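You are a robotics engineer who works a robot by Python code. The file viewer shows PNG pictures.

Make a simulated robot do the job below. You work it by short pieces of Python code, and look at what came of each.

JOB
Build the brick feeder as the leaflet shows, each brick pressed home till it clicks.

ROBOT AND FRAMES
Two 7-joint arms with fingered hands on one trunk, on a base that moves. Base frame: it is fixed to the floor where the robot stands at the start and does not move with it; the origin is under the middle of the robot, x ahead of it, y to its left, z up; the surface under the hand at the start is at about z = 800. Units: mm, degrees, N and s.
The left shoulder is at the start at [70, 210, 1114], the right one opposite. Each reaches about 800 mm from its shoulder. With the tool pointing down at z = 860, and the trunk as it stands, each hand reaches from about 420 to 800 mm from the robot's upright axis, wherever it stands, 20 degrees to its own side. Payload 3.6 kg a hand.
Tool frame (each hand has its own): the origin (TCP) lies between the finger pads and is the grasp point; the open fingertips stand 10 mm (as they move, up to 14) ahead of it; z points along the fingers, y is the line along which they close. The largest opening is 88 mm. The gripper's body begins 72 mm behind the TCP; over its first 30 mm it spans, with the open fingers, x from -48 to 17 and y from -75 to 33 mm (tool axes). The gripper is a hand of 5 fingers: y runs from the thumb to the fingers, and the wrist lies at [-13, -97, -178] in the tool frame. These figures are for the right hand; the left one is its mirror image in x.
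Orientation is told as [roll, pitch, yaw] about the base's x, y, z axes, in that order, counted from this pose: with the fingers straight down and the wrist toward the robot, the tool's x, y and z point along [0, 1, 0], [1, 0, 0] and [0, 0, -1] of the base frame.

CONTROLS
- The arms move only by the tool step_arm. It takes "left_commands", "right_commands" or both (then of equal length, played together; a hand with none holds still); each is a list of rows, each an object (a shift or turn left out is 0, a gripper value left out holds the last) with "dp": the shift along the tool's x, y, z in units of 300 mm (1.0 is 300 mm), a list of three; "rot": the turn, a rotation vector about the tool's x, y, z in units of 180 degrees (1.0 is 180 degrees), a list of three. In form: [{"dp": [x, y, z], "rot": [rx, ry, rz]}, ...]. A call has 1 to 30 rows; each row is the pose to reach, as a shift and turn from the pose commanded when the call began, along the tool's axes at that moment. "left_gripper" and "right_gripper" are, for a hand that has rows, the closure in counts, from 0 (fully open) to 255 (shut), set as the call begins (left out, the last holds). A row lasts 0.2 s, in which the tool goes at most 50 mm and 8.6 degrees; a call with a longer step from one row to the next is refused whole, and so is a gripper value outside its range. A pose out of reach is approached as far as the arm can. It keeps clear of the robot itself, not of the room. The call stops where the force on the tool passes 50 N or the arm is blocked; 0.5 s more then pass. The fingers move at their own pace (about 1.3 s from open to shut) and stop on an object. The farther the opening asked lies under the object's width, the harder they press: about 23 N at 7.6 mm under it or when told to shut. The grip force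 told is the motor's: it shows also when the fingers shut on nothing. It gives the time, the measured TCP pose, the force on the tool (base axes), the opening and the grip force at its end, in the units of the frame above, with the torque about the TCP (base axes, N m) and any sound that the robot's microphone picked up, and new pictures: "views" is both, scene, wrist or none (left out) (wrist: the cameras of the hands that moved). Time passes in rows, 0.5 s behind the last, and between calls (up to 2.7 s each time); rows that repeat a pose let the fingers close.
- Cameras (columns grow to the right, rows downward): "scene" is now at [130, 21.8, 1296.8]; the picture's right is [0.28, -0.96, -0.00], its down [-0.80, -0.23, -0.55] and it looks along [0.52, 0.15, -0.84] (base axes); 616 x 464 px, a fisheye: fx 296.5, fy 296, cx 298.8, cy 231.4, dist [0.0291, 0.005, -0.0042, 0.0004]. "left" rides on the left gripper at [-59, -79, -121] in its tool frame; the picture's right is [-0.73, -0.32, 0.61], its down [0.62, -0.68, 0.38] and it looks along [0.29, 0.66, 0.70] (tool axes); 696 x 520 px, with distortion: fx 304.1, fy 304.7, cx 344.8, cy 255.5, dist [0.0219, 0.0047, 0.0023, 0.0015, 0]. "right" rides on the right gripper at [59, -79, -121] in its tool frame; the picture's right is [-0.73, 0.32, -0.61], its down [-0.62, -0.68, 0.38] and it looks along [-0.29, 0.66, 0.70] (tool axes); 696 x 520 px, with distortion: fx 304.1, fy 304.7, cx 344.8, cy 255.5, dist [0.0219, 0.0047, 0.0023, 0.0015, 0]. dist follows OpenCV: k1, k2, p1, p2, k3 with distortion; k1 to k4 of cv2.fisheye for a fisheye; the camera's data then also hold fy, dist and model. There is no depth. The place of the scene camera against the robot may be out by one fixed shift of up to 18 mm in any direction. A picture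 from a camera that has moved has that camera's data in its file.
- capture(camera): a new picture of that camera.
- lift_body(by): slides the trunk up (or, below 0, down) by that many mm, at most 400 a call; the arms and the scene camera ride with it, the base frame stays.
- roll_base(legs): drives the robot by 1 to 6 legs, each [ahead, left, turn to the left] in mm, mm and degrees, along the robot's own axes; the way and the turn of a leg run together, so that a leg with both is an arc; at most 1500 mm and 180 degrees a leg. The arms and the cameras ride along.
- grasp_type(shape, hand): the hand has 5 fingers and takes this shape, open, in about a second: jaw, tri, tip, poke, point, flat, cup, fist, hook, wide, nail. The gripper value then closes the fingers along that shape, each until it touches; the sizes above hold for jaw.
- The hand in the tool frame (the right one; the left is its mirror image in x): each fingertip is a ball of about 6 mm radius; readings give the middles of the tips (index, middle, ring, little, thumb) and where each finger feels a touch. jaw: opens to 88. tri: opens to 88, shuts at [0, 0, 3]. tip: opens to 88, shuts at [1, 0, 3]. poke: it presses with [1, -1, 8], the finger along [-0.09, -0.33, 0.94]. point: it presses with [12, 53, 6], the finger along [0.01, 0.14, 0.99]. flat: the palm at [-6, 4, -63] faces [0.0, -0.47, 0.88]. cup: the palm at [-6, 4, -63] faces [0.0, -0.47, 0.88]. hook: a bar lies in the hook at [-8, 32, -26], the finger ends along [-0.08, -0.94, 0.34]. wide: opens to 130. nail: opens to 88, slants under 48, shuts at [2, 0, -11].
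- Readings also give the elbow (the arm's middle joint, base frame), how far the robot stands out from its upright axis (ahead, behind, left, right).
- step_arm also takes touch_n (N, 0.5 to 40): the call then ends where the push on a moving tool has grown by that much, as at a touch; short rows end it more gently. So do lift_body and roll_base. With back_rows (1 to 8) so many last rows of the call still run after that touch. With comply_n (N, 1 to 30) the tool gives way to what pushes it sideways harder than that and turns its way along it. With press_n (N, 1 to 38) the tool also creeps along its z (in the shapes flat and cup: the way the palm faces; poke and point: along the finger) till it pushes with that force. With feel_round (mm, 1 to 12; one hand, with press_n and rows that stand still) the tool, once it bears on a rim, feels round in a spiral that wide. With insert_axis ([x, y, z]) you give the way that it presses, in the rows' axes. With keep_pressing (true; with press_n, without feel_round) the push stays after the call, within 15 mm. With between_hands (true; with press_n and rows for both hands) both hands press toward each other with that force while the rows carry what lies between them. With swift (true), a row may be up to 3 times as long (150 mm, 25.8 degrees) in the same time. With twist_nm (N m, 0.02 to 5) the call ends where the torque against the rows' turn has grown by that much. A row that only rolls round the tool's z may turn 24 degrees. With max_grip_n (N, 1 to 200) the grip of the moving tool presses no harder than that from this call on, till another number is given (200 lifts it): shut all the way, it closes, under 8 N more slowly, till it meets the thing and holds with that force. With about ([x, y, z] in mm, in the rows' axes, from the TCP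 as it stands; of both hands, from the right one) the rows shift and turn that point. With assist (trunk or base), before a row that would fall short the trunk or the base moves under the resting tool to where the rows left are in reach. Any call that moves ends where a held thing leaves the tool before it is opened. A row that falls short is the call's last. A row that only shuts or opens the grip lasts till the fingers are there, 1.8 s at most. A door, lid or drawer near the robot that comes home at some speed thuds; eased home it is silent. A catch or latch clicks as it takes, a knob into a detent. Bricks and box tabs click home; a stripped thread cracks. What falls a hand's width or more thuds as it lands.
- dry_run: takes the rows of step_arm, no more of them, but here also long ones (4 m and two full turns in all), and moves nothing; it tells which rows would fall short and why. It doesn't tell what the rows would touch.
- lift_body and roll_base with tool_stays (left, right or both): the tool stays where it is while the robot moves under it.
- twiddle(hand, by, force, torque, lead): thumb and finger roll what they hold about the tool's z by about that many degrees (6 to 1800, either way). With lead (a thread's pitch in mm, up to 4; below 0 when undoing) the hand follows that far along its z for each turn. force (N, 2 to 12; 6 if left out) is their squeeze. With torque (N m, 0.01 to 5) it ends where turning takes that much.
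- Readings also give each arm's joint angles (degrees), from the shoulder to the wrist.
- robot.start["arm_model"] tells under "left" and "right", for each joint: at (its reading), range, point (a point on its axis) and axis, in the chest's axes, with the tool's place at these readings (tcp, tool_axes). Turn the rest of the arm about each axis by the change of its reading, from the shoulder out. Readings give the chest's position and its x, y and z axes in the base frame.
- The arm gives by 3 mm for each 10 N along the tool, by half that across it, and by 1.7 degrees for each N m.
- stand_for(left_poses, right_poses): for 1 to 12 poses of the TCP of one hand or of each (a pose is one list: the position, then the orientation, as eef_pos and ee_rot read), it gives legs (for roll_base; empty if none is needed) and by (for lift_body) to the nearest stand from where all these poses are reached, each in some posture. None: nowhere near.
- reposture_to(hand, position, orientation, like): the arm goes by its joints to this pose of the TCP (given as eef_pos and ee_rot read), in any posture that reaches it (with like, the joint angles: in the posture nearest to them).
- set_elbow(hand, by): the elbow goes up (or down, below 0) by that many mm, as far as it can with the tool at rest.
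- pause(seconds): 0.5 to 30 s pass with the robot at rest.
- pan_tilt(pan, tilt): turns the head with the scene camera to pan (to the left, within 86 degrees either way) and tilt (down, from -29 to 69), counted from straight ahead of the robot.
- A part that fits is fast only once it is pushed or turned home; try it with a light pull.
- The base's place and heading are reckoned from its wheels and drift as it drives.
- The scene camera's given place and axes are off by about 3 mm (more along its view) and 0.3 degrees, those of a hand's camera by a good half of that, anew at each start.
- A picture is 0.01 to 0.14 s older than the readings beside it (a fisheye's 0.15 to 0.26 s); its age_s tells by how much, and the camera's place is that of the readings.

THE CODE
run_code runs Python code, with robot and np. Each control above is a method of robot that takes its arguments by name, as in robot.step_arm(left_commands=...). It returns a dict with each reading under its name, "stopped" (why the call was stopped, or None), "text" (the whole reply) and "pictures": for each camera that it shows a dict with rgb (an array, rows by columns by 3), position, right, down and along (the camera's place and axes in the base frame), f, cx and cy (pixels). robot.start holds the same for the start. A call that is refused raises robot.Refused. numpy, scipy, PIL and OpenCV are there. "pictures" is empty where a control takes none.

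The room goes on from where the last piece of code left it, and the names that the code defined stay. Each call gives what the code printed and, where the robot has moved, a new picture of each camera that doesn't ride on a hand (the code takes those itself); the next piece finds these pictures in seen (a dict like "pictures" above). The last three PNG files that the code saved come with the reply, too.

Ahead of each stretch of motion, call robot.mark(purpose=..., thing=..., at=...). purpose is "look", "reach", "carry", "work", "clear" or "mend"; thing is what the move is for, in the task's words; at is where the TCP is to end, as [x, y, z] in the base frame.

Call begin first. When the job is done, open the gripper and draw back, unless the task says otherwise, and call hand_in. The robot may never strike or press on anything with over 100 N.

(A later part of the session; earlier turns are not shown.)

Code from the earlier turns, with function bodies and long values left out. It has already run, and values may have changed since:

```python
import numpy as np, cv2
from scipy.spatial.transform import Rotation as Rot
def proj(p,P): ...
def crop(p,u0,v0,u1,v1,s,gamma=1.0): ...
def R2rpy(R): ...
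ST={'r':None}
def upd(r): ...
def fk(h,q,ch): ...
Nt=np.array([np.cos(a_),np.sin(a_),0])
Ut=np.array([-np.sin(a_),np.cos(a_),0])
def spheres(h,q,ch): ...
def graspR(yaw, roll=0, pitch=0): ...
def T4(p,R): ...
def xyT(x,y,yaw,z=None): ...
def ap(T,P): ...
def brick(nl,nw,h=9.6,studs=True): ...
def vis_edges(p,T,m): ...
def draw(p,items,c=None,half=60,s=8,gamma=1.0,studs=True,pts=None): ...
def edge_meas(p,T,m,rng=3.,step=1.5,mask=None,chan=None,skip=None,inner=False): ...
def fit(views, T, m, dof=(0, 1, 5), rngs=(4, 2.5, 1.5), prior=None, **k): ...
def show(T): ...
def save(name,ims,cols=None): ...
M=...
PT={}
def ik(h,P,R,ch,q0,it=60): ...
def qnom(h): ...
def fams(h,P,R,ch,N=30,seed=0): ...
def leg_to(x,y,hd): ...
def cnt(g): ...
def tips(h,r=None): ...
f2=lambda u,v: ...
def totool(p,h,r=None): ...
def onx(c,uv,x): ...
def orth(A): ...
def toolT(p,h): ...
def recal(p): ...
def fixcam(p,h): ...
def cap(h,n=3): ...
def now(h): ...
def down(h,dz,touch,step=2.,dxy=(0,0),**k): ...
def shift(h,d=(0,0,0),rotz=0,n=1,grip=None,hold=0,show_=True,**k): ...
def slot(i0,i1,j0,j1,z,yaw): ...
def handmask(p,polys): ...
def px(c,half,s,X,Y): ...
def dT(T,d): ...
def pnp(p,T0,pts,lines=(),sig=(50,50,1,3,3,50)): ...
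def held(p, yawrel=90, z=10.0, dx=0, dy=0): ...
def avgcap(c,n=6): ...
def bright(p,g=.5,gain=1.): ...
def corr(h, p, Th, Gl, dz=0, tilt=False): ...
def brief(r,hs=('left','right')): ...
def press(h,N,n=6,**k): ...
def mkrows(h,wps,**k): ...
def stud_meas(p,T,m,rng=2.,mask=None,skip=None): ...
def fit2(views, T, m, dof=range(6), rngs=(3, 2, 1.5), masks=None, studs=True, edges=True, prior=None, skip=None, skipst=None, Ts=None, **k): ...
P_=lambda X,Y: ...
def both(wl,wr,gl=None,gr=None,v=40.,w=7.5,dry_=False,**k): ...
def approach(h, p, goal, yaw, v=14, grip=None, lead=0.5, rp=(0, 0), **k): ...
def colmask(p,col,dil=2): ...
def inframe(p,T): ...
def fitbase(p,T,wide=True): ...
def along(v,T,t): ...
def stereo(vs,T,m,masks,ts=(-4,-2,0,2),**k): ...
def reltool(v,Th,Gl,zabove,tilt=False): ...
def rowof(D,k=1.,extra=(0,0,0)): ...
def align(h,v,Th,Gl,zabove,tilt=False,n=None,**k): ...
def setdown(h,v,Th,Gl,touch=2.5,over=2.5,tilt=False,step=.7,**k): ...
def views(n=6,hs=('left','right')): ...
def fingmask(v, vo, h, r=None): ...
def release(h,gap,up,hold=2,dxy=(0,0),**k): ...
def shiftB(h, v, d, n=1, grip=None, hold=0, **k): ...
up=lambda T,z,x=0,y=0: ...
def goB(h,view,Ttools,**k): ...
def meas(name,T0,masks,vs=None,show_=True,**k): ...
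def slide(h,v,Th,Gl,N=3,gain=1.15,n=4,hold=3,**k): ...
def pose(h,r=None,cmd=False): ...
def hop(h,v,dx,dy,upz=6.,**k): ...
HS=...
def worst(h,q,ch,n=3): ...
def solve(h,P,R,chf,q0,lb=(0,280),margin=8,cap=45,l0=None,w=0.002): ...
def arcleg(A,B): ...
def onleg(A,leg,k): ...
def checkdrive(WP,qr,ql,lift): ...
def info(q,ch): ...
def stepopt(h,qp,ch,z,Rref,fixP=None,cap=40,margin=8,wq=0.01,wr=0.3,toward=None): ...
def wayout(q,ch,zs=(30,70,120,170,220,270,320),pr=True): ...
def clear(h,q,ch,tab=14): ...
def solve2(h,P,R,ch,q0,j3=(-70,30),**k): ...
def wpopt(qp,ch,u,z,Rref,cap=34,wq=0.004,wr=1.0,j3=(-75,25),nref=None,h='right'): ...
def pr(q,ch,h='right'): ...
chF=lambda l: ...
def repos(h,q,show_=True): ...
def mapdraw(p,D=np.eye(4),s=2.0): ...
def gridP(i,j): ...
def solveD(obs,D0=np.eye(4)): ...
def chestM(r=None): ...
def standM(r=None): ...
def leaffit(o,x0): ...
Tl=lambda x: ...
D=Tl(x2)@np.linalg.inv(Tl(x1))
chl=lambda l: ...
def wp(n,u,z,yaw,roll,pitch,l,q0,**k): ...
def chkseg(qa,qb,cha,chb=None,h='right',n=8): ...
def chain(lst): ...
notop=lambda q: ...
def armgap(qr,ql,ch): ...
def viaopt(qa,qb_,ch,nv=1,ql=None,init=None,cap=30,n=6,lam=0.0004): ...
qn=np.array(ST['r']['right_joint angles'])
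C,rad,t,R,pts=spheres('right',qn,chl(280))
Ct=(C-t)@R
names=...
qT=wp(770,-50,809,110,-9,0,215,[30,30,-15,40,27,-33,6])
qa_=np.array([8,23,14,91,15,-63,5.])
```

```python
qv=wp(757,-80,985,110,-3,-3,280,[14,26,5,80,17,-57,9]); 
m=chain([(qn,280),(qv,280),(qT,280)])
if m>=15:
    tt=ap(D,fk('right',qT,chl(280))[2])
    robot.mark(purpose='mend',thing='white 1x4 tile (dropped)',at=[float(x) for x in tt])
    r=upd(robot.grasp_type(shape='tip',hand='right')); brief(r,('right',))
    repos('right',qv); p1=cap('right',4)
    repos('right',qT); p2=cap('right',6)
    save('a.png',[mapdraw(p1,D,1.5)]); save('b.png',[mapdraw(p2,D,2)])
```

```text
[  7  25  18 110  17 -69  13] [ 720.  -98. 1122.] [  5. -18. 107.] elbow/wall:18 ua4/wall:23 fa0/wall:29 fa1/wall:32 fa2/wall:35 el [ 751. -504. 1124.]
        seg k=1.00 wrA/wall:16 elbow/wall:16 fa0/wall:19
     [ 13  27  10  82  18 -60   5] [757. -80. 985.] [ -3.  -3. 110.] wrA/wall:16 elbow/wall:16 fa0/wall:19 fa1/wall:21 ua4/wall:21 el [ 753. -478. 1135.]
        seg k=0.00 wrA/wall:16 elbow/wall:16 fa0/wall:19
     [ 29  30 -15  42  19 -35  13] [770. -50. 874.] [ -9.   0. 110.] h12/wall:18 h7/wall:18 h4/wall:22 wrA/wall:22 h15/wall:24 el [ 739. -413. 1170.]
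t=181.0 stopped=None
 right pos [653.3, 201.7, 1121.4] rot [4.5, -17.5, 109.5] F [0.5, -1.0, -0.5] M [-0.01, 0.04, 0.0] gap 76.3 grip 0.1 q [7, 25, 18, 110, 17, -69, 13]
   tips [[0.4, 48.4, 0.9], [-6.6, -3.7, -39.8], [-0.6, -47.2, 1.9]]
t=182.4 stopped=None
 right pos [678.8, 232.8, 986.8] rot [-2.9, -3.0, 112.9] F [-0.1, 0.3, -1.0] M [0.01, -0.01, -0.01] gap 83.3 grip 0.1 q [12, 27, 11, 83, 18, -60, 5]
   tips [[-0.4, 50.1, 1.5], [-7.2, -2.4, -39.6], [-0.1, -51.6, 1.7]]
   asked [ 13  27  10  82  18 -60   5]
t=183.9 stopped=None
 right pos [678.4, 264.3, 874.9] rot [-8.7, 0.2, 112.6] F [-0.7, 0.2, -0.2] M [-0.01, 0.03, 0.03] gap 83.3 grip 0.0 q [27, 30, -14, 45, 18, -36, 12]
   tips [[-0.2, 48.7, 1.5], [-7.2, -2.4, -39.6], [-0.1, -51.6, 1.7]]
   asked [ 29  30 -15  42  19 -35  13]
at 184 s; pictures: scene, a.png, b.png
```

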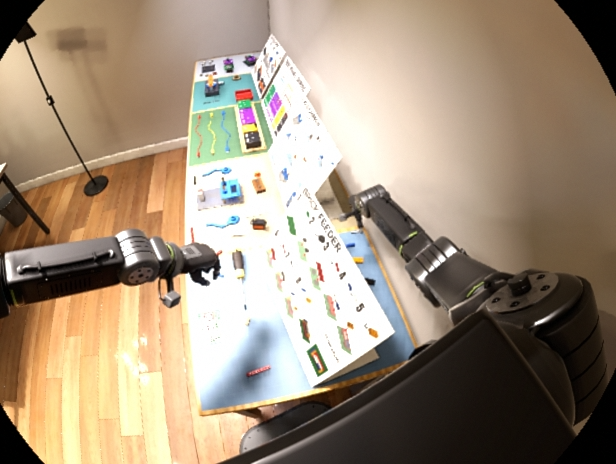

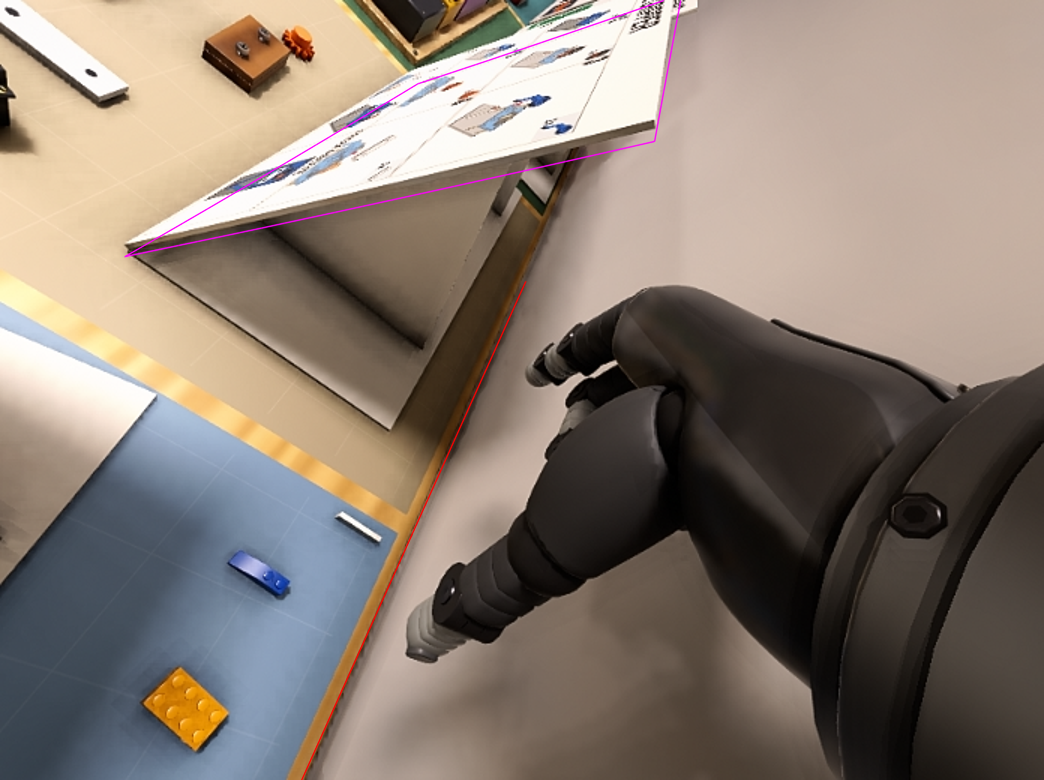

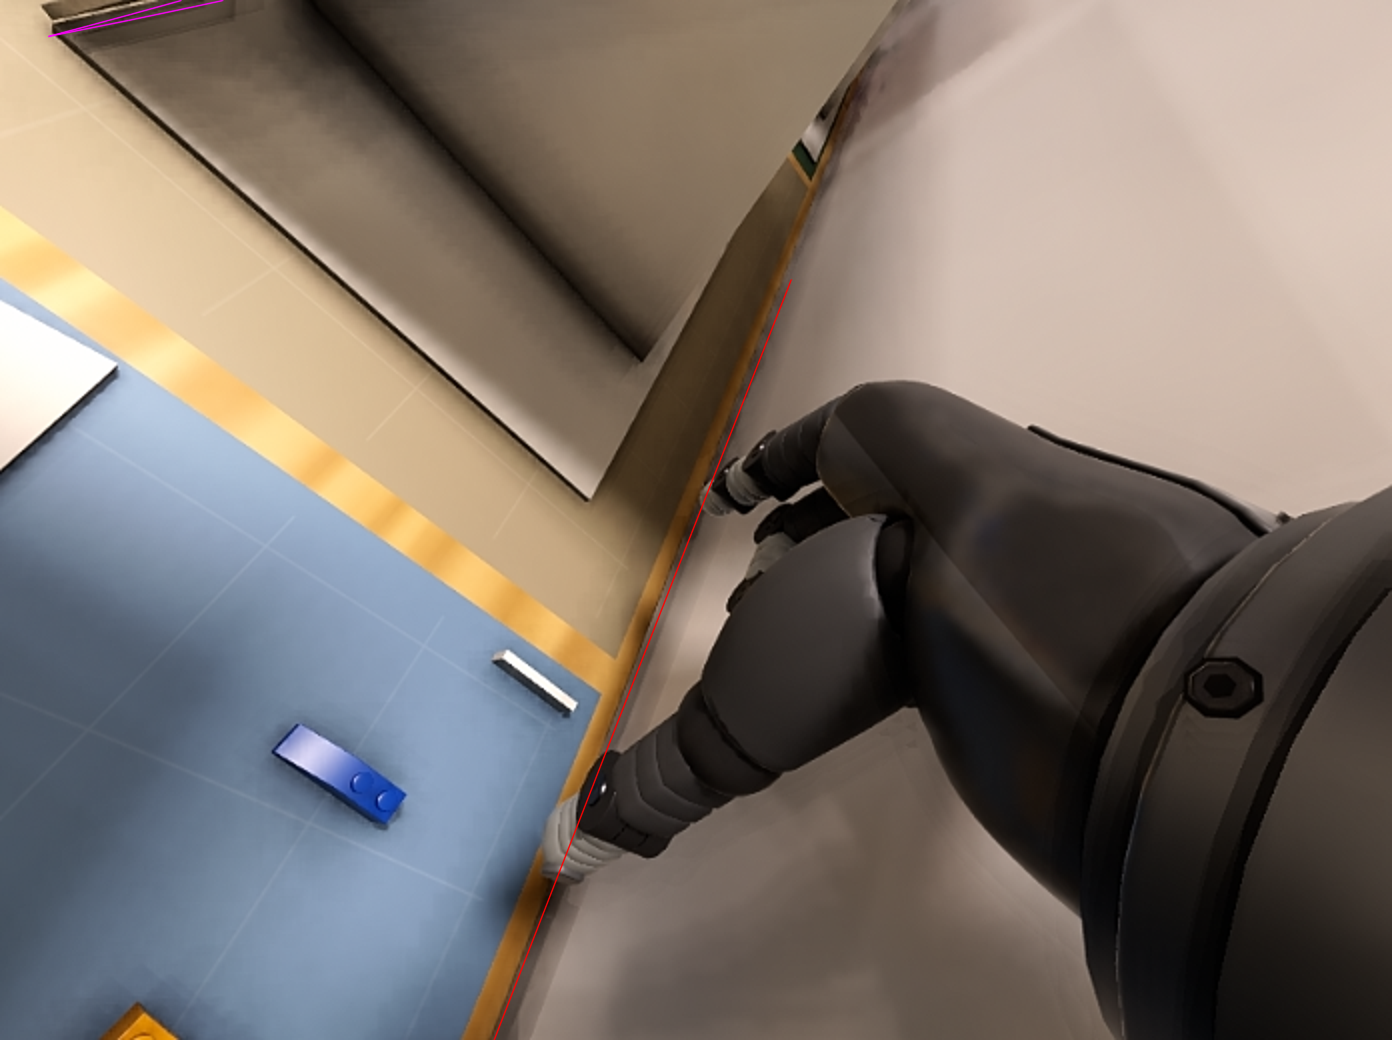

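```python
p2=cap('right',12)
a=crop(p2,240,318,296,366,22,0.55); save('a.png',[a])
a=crop(p2,240,318,296,366,22,1.0); save('b.png',[a])
print(M['tile']['l'],M['tile']['w'],M['tile']['h'],len(M['tile']['E']))
```

```text
31.8 7.8 3.2 12
at 184 s; pictures: a.png, b.png
```

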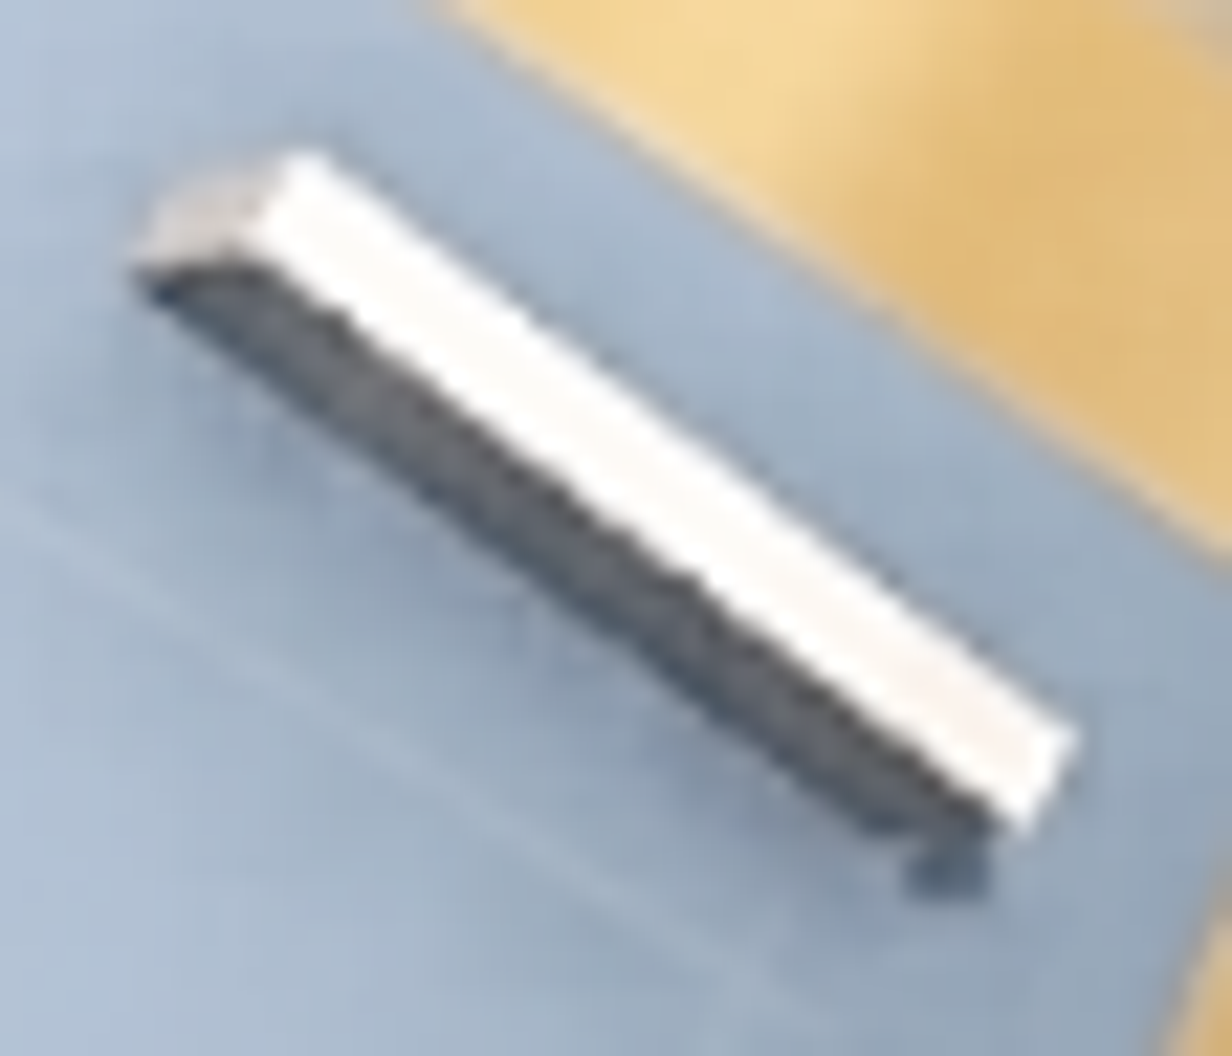

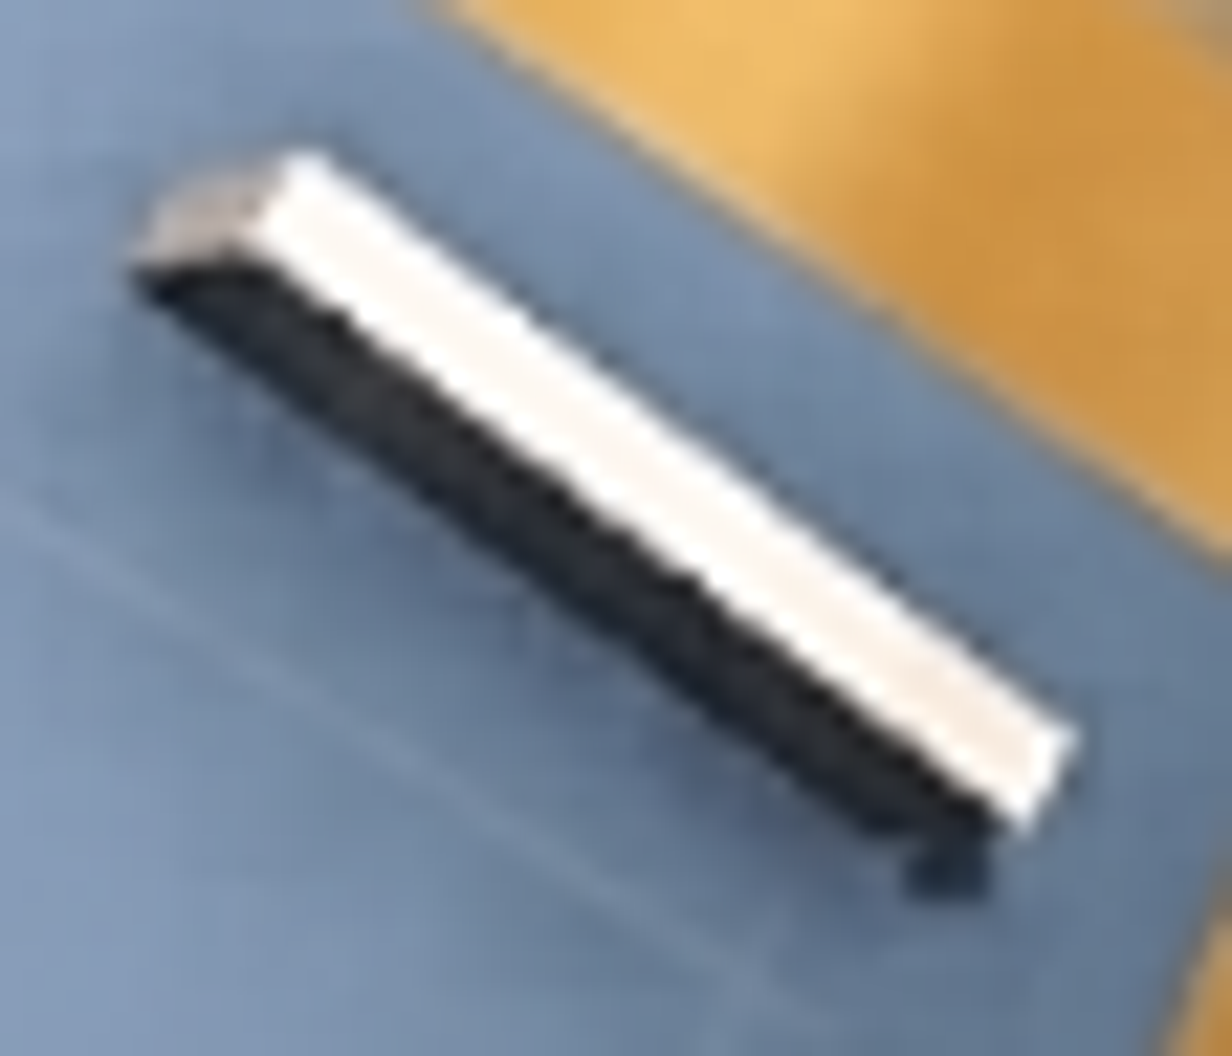

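```python
Rx90=T4([0,0,0],Rot.from_euler('x',90,degrees=True).as_matrix())@T4([0,0,-1.6],np.eye(3))
cp=lambda X,Y:(240+(X+.5)/22-.5,318+(Y+.5)/22-.5)
T0=xyT(681,270,25,798.5+3.9)
pts=[([-15.9,1.6,3.9],cp(305,155)),([-15.9,-1.6,3.9],cp(243,238)),([15.9,1.6,3.9],cp(1072,738)),([15.9,-1.6,3.9],cp(1018,822)),([-15.9,-1.6,-3.9],cp(133,268))]
Tc,res=pnp(p2,T0,pts,sig=(50,50,1,1,1,50)); print(show(Tc),res)
Tt,e=fit2([p2],Tc@Rx90,M['tile'],dof=(0,1,5),rngs=(2,1.5),studs=False,inner=True); Tc2=Tt@np.linalg.inv(Rx90); print(show(Tc2),e)
Tt2,e=fit2([p1,p2],Tt,M['tile'],dof=(0,1,2,5),rngs=(2,1.5),studs=False,inner=True); print(show(Tt2@np.linalg.inv(Rx90)),e)
for k,Tm in(('slope',xyT(723.8,199,16,798.5)),('orange',xyT(751.8,146.2,6.8,798.5))):
    print(k,show(D@Tm))
print(show(PT['slope']),show(PT['orange']))
print('tool',p2['tool'][:3,3], ST['r']['right_eef_pos'])
save('a.png',[draw(p2,[(Tt,M['tile'])],c=(268,341),half=30,s=14),draw(p1,[(Tt,M['tile'])],half=30,s=14)])
```

```text
[682.88 268.2  801.89   0.44   0.05  23.47] [ 0.1 -0.4  0.4  0.1 -0.  -0.1  0.3  0.3 -0.8  0.2]
[682.97 268.14 801.89   0.44   0.05  23.72] (0.07, 84)
[684.26 271.66 795.58   0.44   0.05  23.7 ] (0.15, 168)
slope [674.93 209.64 798.5    0.     0.    18.64]
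orange [705.33 158.18 798.5    0.     0.     9.44]
[723.82 199.02 798.5    0.     0.    16.11] [751.75 146.22 798.5    0.     0.     6.79]
tool [674.22 265.31 875.94] [678.4, 264.3, 874.9]
at 184 s; pictures: a.png
```

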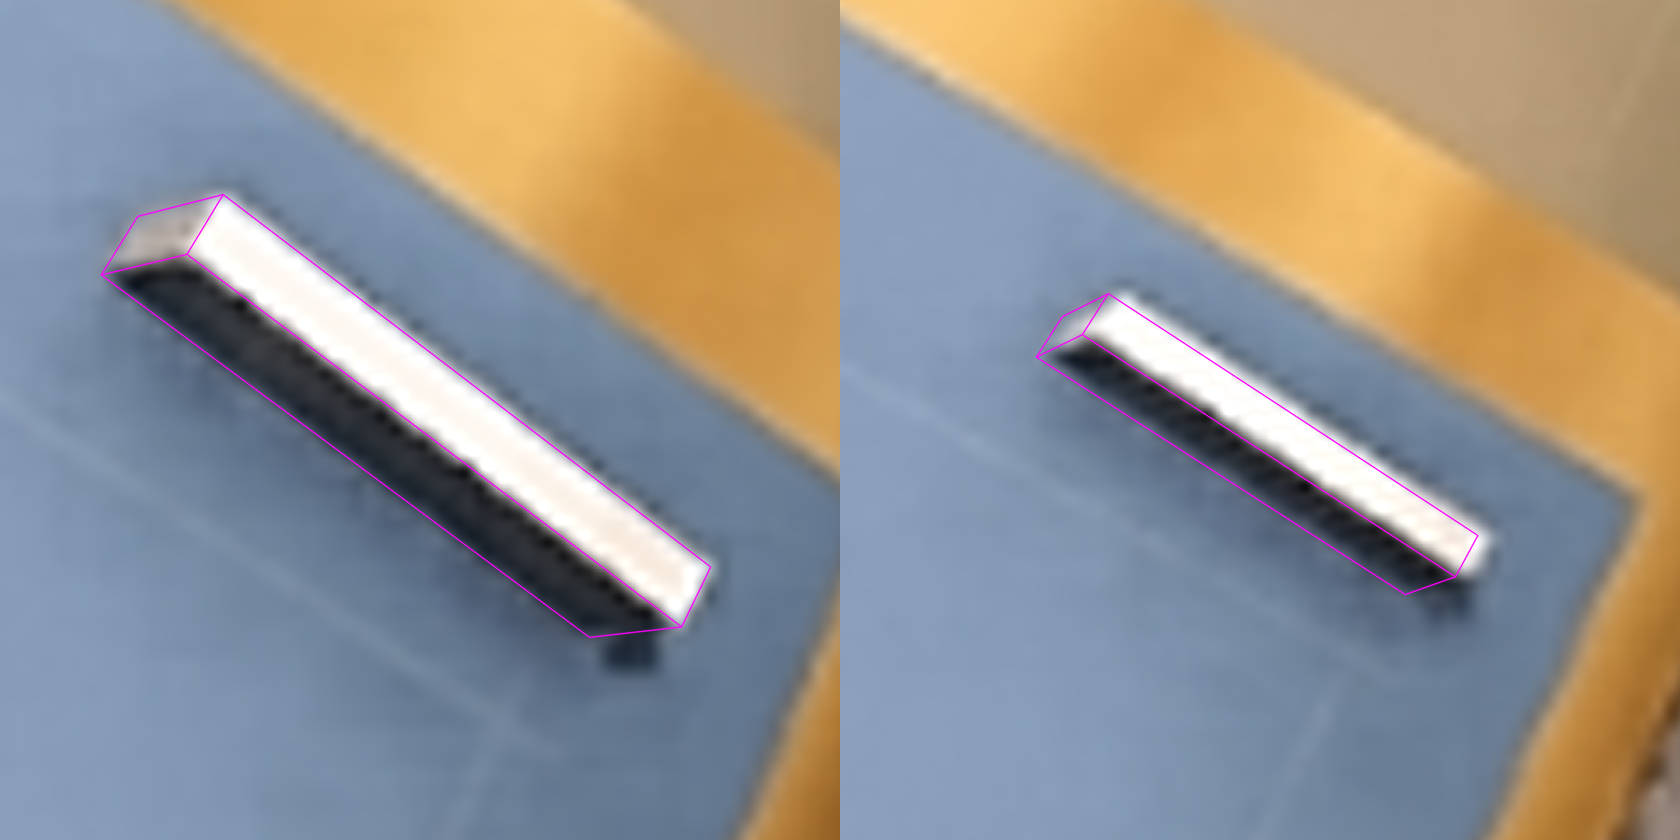

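```python
goal=ap(Tc2,[-3,0,0]); goal[2]=866
r=approach('right',p2,goal,113.7,v=4,grip=cnt(18),rp=(-9,0),max_grip_n=4)
r=upd(robot.lift_body(by=-42)); brief(r,('right',))
p3=cap('right',8); print(p3['tool'][:3,3], R2rpy(p3['tool'][:3,:3]))
Tt3,e=fit2([p3],Tt,M['tile'],dof=(0,1,5),rngs=(4,2,1.5),studs=False,inner=True); print(show(Tt3@np.linalg.inv(Rx90)),e)
Tt4,e=fit2([p2,p3],Tt3,M['tile'],dof=(0,1,2,5),rngs=(2,1.5),studs=False,inner=True); print(show(Tt4@np.linalg.inv(Rx90)),e)
pr(np.array(r['right_joint angles']),chestM())
save('a.png',[draw(p3,[(Tt3,M['tile'])],half=70,s=8,gamma=.7)])
```

```text
t=185.6 stopped=None
 right pos [683.8, 265.0, 865.8] rot [-9.3, -0.1, 113.6] F [0.9, 0.0, 0.0] M [-0.01, -0.01, 0.0] gap 18.5 grip 0.0 q [28, 30, -14, 41, 19, -33, 10]
   tips [[0.8, 10.3, 2.3], [-7.1, -2.6, -42.2], [0.5, -13.1, 1.2]]
t=186.9 stopped=None
 right pos [684.3, 264.7, 824.7] rot [-9.3, -0.1, 113.6] F [0.2, 0.6, -0.1] M [-0.02, 0.01, 0.01] gap 18.7 grip 0.0 q [28, 30, -15, 41, 20, -33, 10]
   tips [[-0.3, 14.7, 3.2], [-6.9, -2.9, -40.4], [0.5, -15.8, 2.4]]
[681.49 266.28 823.91] [ -9.46  -0.12 113.54]
[683.33 268.12 801.89   0.44   0.05  24.24] (0.13, 74)
[683.51 268.86 800.81   0.44   0.05  23.77] (0.1, 157)
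     [ 28  30 -15  41  20 -33  10] [777. -56. 826.] [ -9.  -0. 111.] h12/wall:12 h7/wall:12 wrA/wall:15 h4/wall:15 h15/wall:18 el [ 741. -417. 1128.]
at 187 s; pictures: scene, a.png
```

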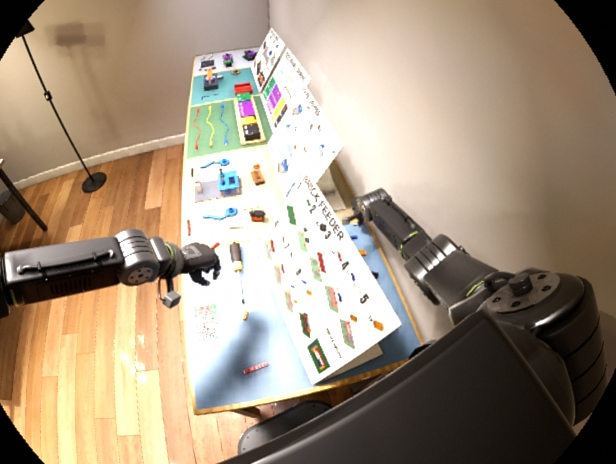

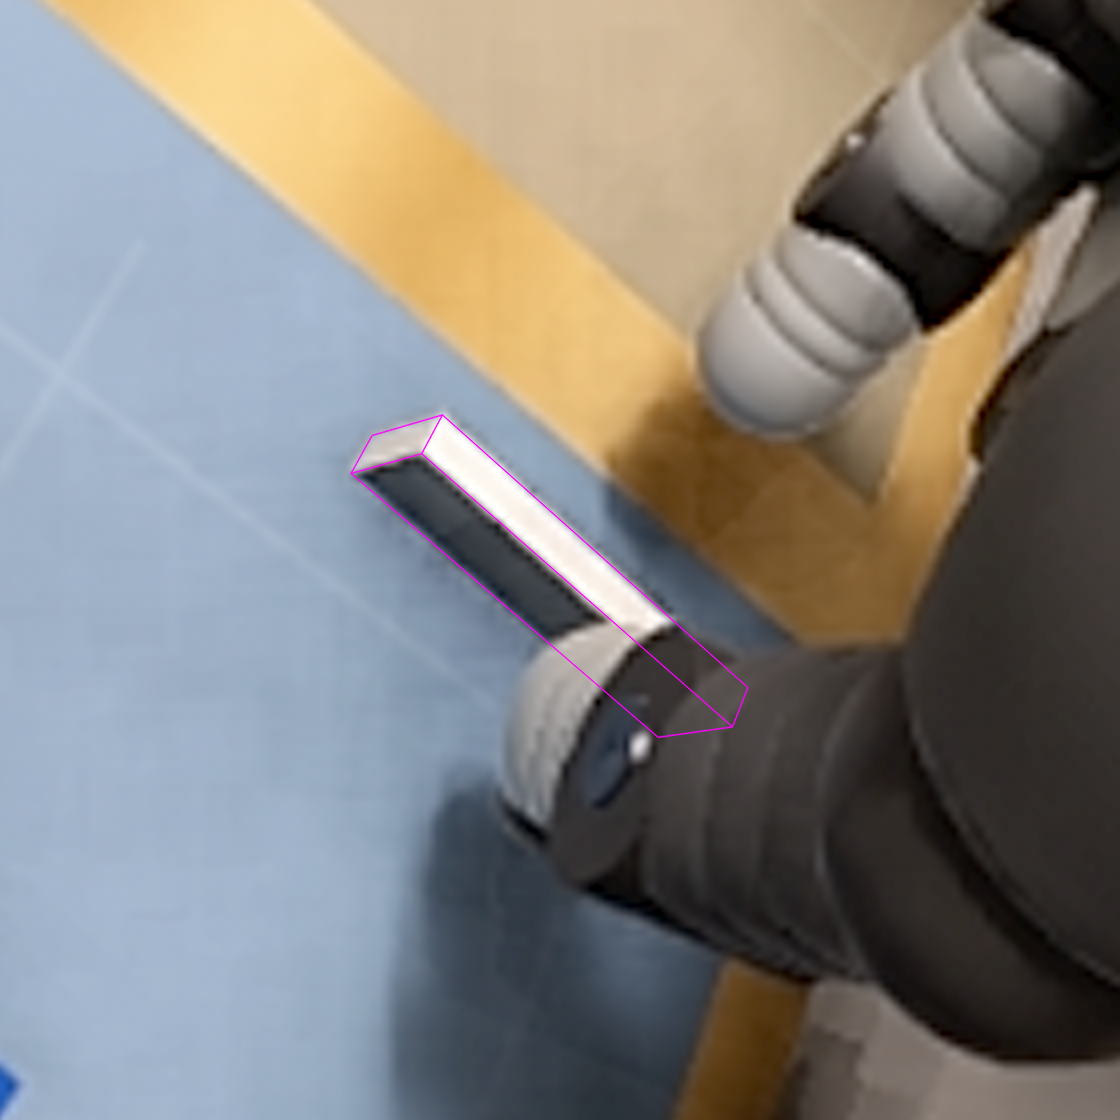

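```python
Tc4=Tt4@np.linalg.inv(Rx90)
mid=ap(p3['tool'],[0.3,-0.5,2.8]); e_=np.linalg.inv(Tc4)@np.r_[mid,1]; print('tips mid in tile frame',e_[:3])
dxy=(Tc4[:3,:3]@np.array([-2-e_[0],-e_[1],0]))[:2]; print(dxy)
r=down('right',19,1.5,step=2.0,dxy=tuple(dxy))
p4=cap('right',8); print(p4['tool'][:3,3])
Tt5,e=fit2([p4],Tt4,M['tile'],dof=(0,1,5),rngs=(3,2,1.5),studs=False,inner=True,masks=[fingmask(p4,p4,'right')]); Tc5=Tt5@np.linalg.inv(Rx90); print(show(Tc5),e)
tp=np.array(r['right_fingertips']); print([ (np.linalg.inv(Tc5)@np.r_[ap(p4['tool'],tp[i]),1])[:3] for i in(0,4)])
save('a.png',[draw(p4,[(Tt5,M['tile'])],half=70,s=8,gamma=.7)])
```

```text
tips mid in tile frame [-2.74 -1.89 20.3 ]
[-0.08  2.03]
t=189.3 stopped=stopped in row 10 (right hand): the force on the tool changed by as much as was asked; the commanded pose now lies on the row's line, as far along as the tool got
 right pos [684.6, 268.8, 810.4] rot [-9.3, -0.1, 113.6] F [-0.9, 0.4, 1.5] M [-0.03, -0.03, -0.01] gap 19.0 grip 0.1 q [32, 28, -16, 32, 21, -28, 7]
   tips [[-0.3, 14.7, 3.2], [-6.9, -2.9, -40.4], [0.5, -15.8, 2.4]]
[681.85 269.32 810.22]
[684.37 268.79 800.81   0.44   0.05  23.83] (0.06, 63)
[array([-1.19, 16.25,  6.18]), array([ -2.29, -14.24,   7.07])]
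at 189 s; pictures: scene, a.png
```

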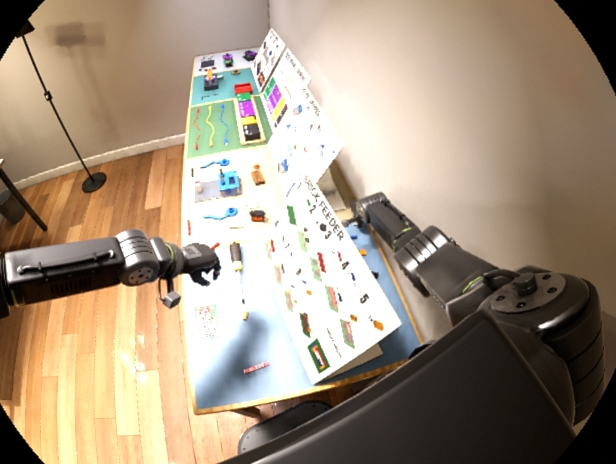

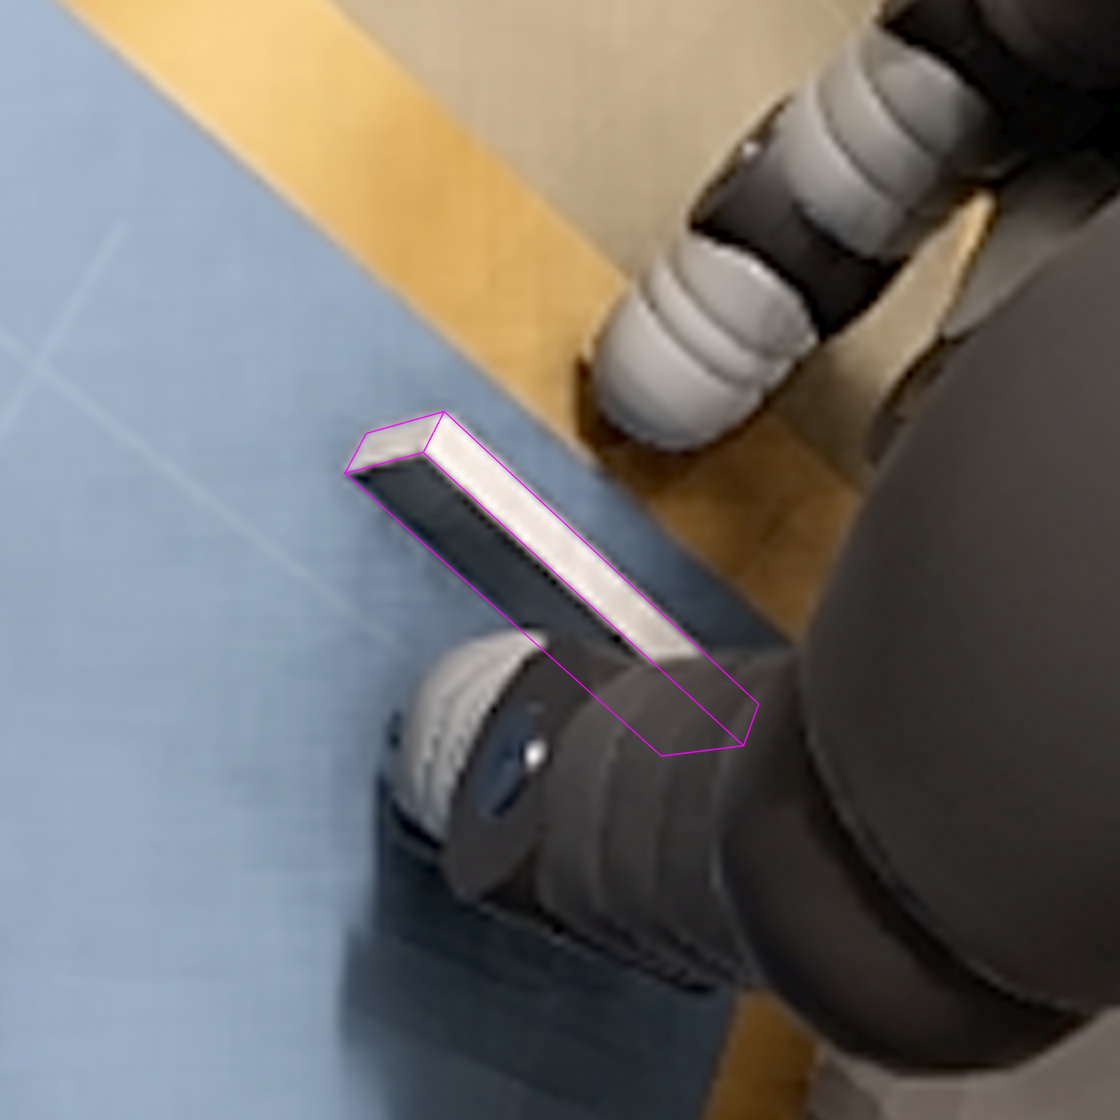

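```python
print(r['text'])
save('a.png',[crop(p4,0,150,440,520,3,0.8)])
for nm,p in(('p2',p2),('p3',p3),('p4',p4)):
    try:
        T,e=fit2([p],D@PT['slope'],M['slope'],dof=(0,1,5),rngs=(6,4,2))
        T,e=fit2([p],T,M['slope'],dof=(0,1,2,5),rngs=(2,1.5,1.5)); print(nm,show(T),e)
    except Exception as ex: print(nm,ex)
```

```text
time: 189.3
left_eef_pos: [390.7, -112.7, 996.2]
left_ee_rot: [-0.1, 0.1, 60.1]
left_wrist_force: [-0.4, 0.3, 0.6]
left_moment: [-0.02, 0.0, 0.0]
left_finger_gap: 5.5
left_grasp_force: 0.1
left_shape: tip
left_fingertips: [[-1.0, 9.3, 3.0], [6.8, -2.3, -39.4], [21.5, -6.0, -45.3], [30.0, -6.2, -52.2], [-0.2, -10.3, 3.3]]
left_joint angles: [88.3, 24.2, -121.1, 98.9, 72.2, -22.5, 15.0]
left_elbow: [207.5, -413.1, 1327.3]
right_eef_pos: [684.6, 268.8, 810.4]
right_ee_rot: [-9.3, -0.1, 113.6]
right_wrist_force: [-0.9, 0.4, 1.5]
right_moment: [-0.03, -0.03, -0.01]
right_finger_gap: 19.0
right_grasp_force: 0.1
right_shape: tip
right_fingertips: [[-0.3, 14.7, 3.2], [-6.9, -2.9, -40.4], [-21.2, -6.6, -47.0], [-30.9, -7.6, -51.9], [0.5, -15.8, 2.4]]
right_joint angles: [32.0, 28.5, -15.8, 31.6, 21.4, -28.0, 6.7]
right_elbow: [789.9, -70.4, 1134.3]
right joints allow a turn about the tool's z of: [40.0, 0.0]
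trunk travel left (down, up): [-888.0, 52.0]
robot x, y, heading: [680.9, -481.5, 130.7]
stands out: [605.0, 267.0, 384.0, 534.0]
chest position: [678.7, -474.8, 1352.3]
chest axes: [[-0.6511, 0.7589, -0.0032], [-0.759, -0.6511, 0.0011], [-0.0012, 0.0031, 1.0]]
head pan, tilt: [-28.1, 52.0]
stopped in row 10 (right hand): the force on the tool changed by as much as was asked; the commanded pose now lies on the row's line, as far along as the tool got
p2 [673.03 210.31 796.79   0.     0.    18.65] (0.27, 58)
p3 [674.51 210.75 797.64   0.     0.    18.52] (0.11, 54)
p4 [674.63 210.38 796.93   0.     0.    18.73] (0.2, 54)
at 189 s; pictures: a.png
```

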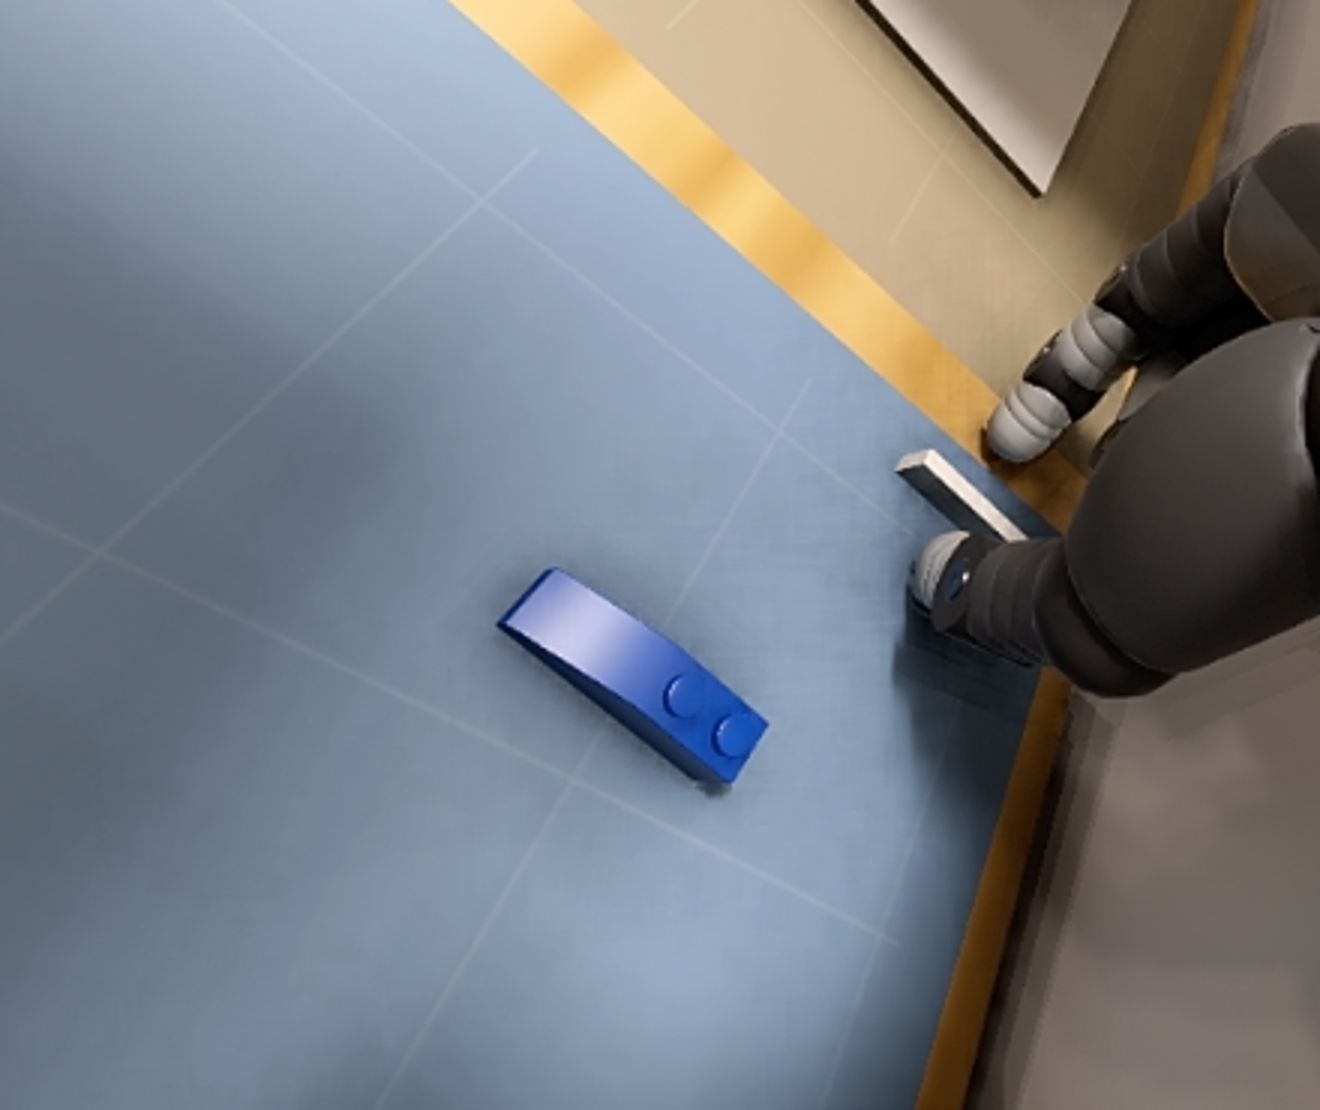

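```python
dxy=(Tc5[:3,:3]@np.array([0,-1.0,0]))[:2]
r=down('right',5,2.5,step=0.7,dxy=tuple(dxy))
p4=cap('right',8); print(p4['tool'][:3,3])
T,e=fit2([p4],D@PT['slope'],M['slope'],dof=(0,1,5),rngs=(6,4,2)); T,e=fit2([p4],T,M['slope'],dof=(0,1,2,5),rngs=(2,1.5,1.5)); print('slope',show(T),e)
Tt5,e=fit2([p4],Tt5,M['tile'],dof=(0,1,5),rngs=(3,2,1.5),studs=False,inner=True,masks=[fingmask(p4,p4,'right')]); Tc5=Tt5@np.linalg.inv(Rx90); print(show(Tc5),e)
tp=np.array(r['right_fingertips']); print([ (np.linalg.inv(Tc5)@np.r_[ap(p4['tool'],tp[i]),1])[:3] for i in(0,4)])
save('a.png',[draw(p4,[(Tt5,M['tile'])],half=70,s=8,gamma=.7)])
```

```text
t=190.7 stopped=stopped in row 4 (right hand): the force on the tool changed by as much as was asked; the commanded pose now lies on the row's line, as far along as the tool got
 right pos [684.9, 268.0, 811.3] rot [-9.3, -0.1, 113.5] F [-0.3, -0.2, 0.4] M [0.0, 0.01, 0.05] gap 19.0 grip 0.0 q [32, 29, -16, 32, 21, -28, 7]
   tips [[-0.3, 14.7, 3.2], [-6.9, -2.9, -40.4], [-0.4, -13.9, 1.9]]
[683.   268.3  809.32]
slope [675.12 210.52 796.15   0.     0.    18.78] (0.18, 51)
[684.51 268.17 800.81   0.44   0.05  23.64] (0.05, 63)
[array([-0.47, 15.46,  5.28]), array([ -0.68, -13.13,   6.8 ])]
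at 191 s; pictures: scene, a.png
```

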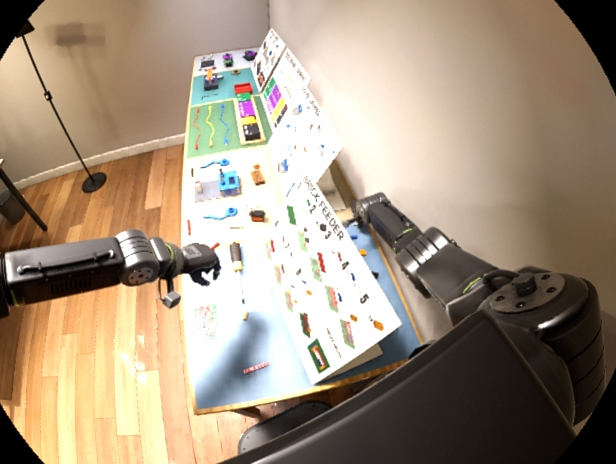

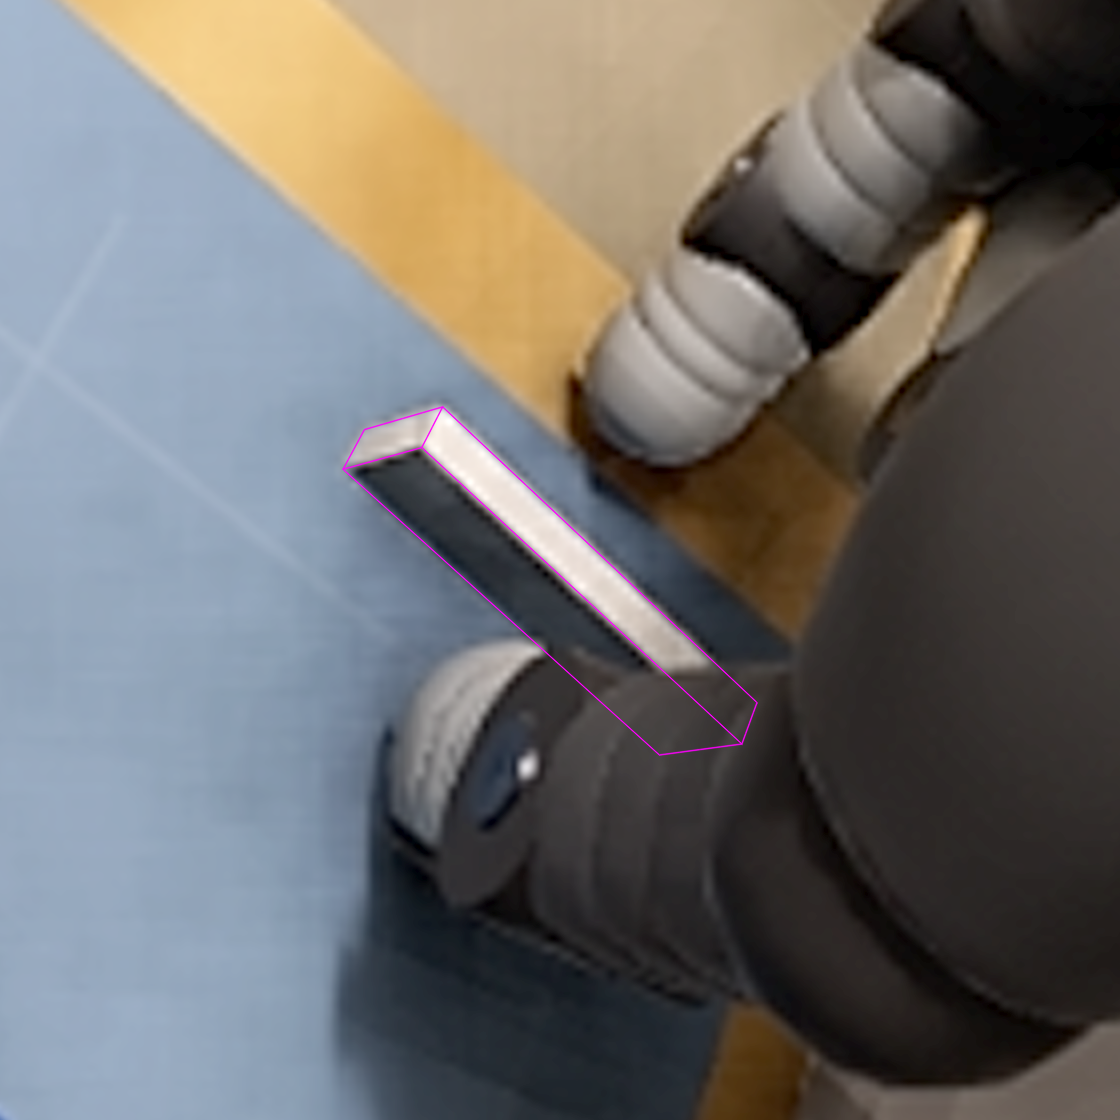

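```python
save('a.png',[crop(p4,0,150,440,520,3,0.8)])
g=p4['rgb'].astype(float).mean(2)
from scipy import ndimage as ndi
def topv(p,c,half,z,s=4):
    xs=np.arange(-half,half,1/s); X,Y=np.meshgrid(xs,xs); Nn=D[:3,:3]@Nt; Uu=D[:3,:3]@Ut
    P=np.array([c[0],c[1],z])+X.reshape(-1,1)*Nn+Y.reshape(-1,1)*Uu
    uv=proj(p,P).reshape(len(xs),len(xs),2).astype(np.float32)
    return xs,cv2.remap(p['rgb'],uv[...,0],uv[...,1],cv2.INTER_CUBIC)
xs,im=topv(p4,(660,215),80,797.)
gg=im.astype(float).mean(2); hp=ndi.gaussian_filter(gg,1.5)-ndi.gaussian_filter(gg,8)
save('b.png',[np.clip(128+hp*25,0,255).astype(np.uint8)[...,None].repeat(3,2)[::-1]])
from scipy.signal import find_peaks
for nm,prof in(('n',np.median(hp[200:420],0)),('n',np.median(hp[330:470],0)),('u',np.median(hp[:,130:300],1)),('u',np.median(hp[:,300:480],1))):
    pk=find_peaks(prof,height=.8,distance=20)[0]; print(nm,xs[pk],prof[pk].round(1))
```

```text
n [-42.    -2.5    8.25  26.25  35.5   48.    59.    74.75] [3.1 0.9 4.  0.9 0.9 0.8 2.4 3.7]
n [-42.     8.25  26.25  37.    42.5   55.5   74.75] [3.8 4.2 0.9 2.7 7.9 1.1 3.9]
u [-22.    28.5   49.    61.75] [3.2 4.  7.1 4.8]
u [-49.75 -44.5  -33.75 -21.25 -11.25  -4.25   1.75  29.    49.5   62.5 ] [2.6 1.  1.4 5.5 7.  6.1 1.  4.2 7.2 4.6]
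at 191 s; pictures: a.png, b.png
```

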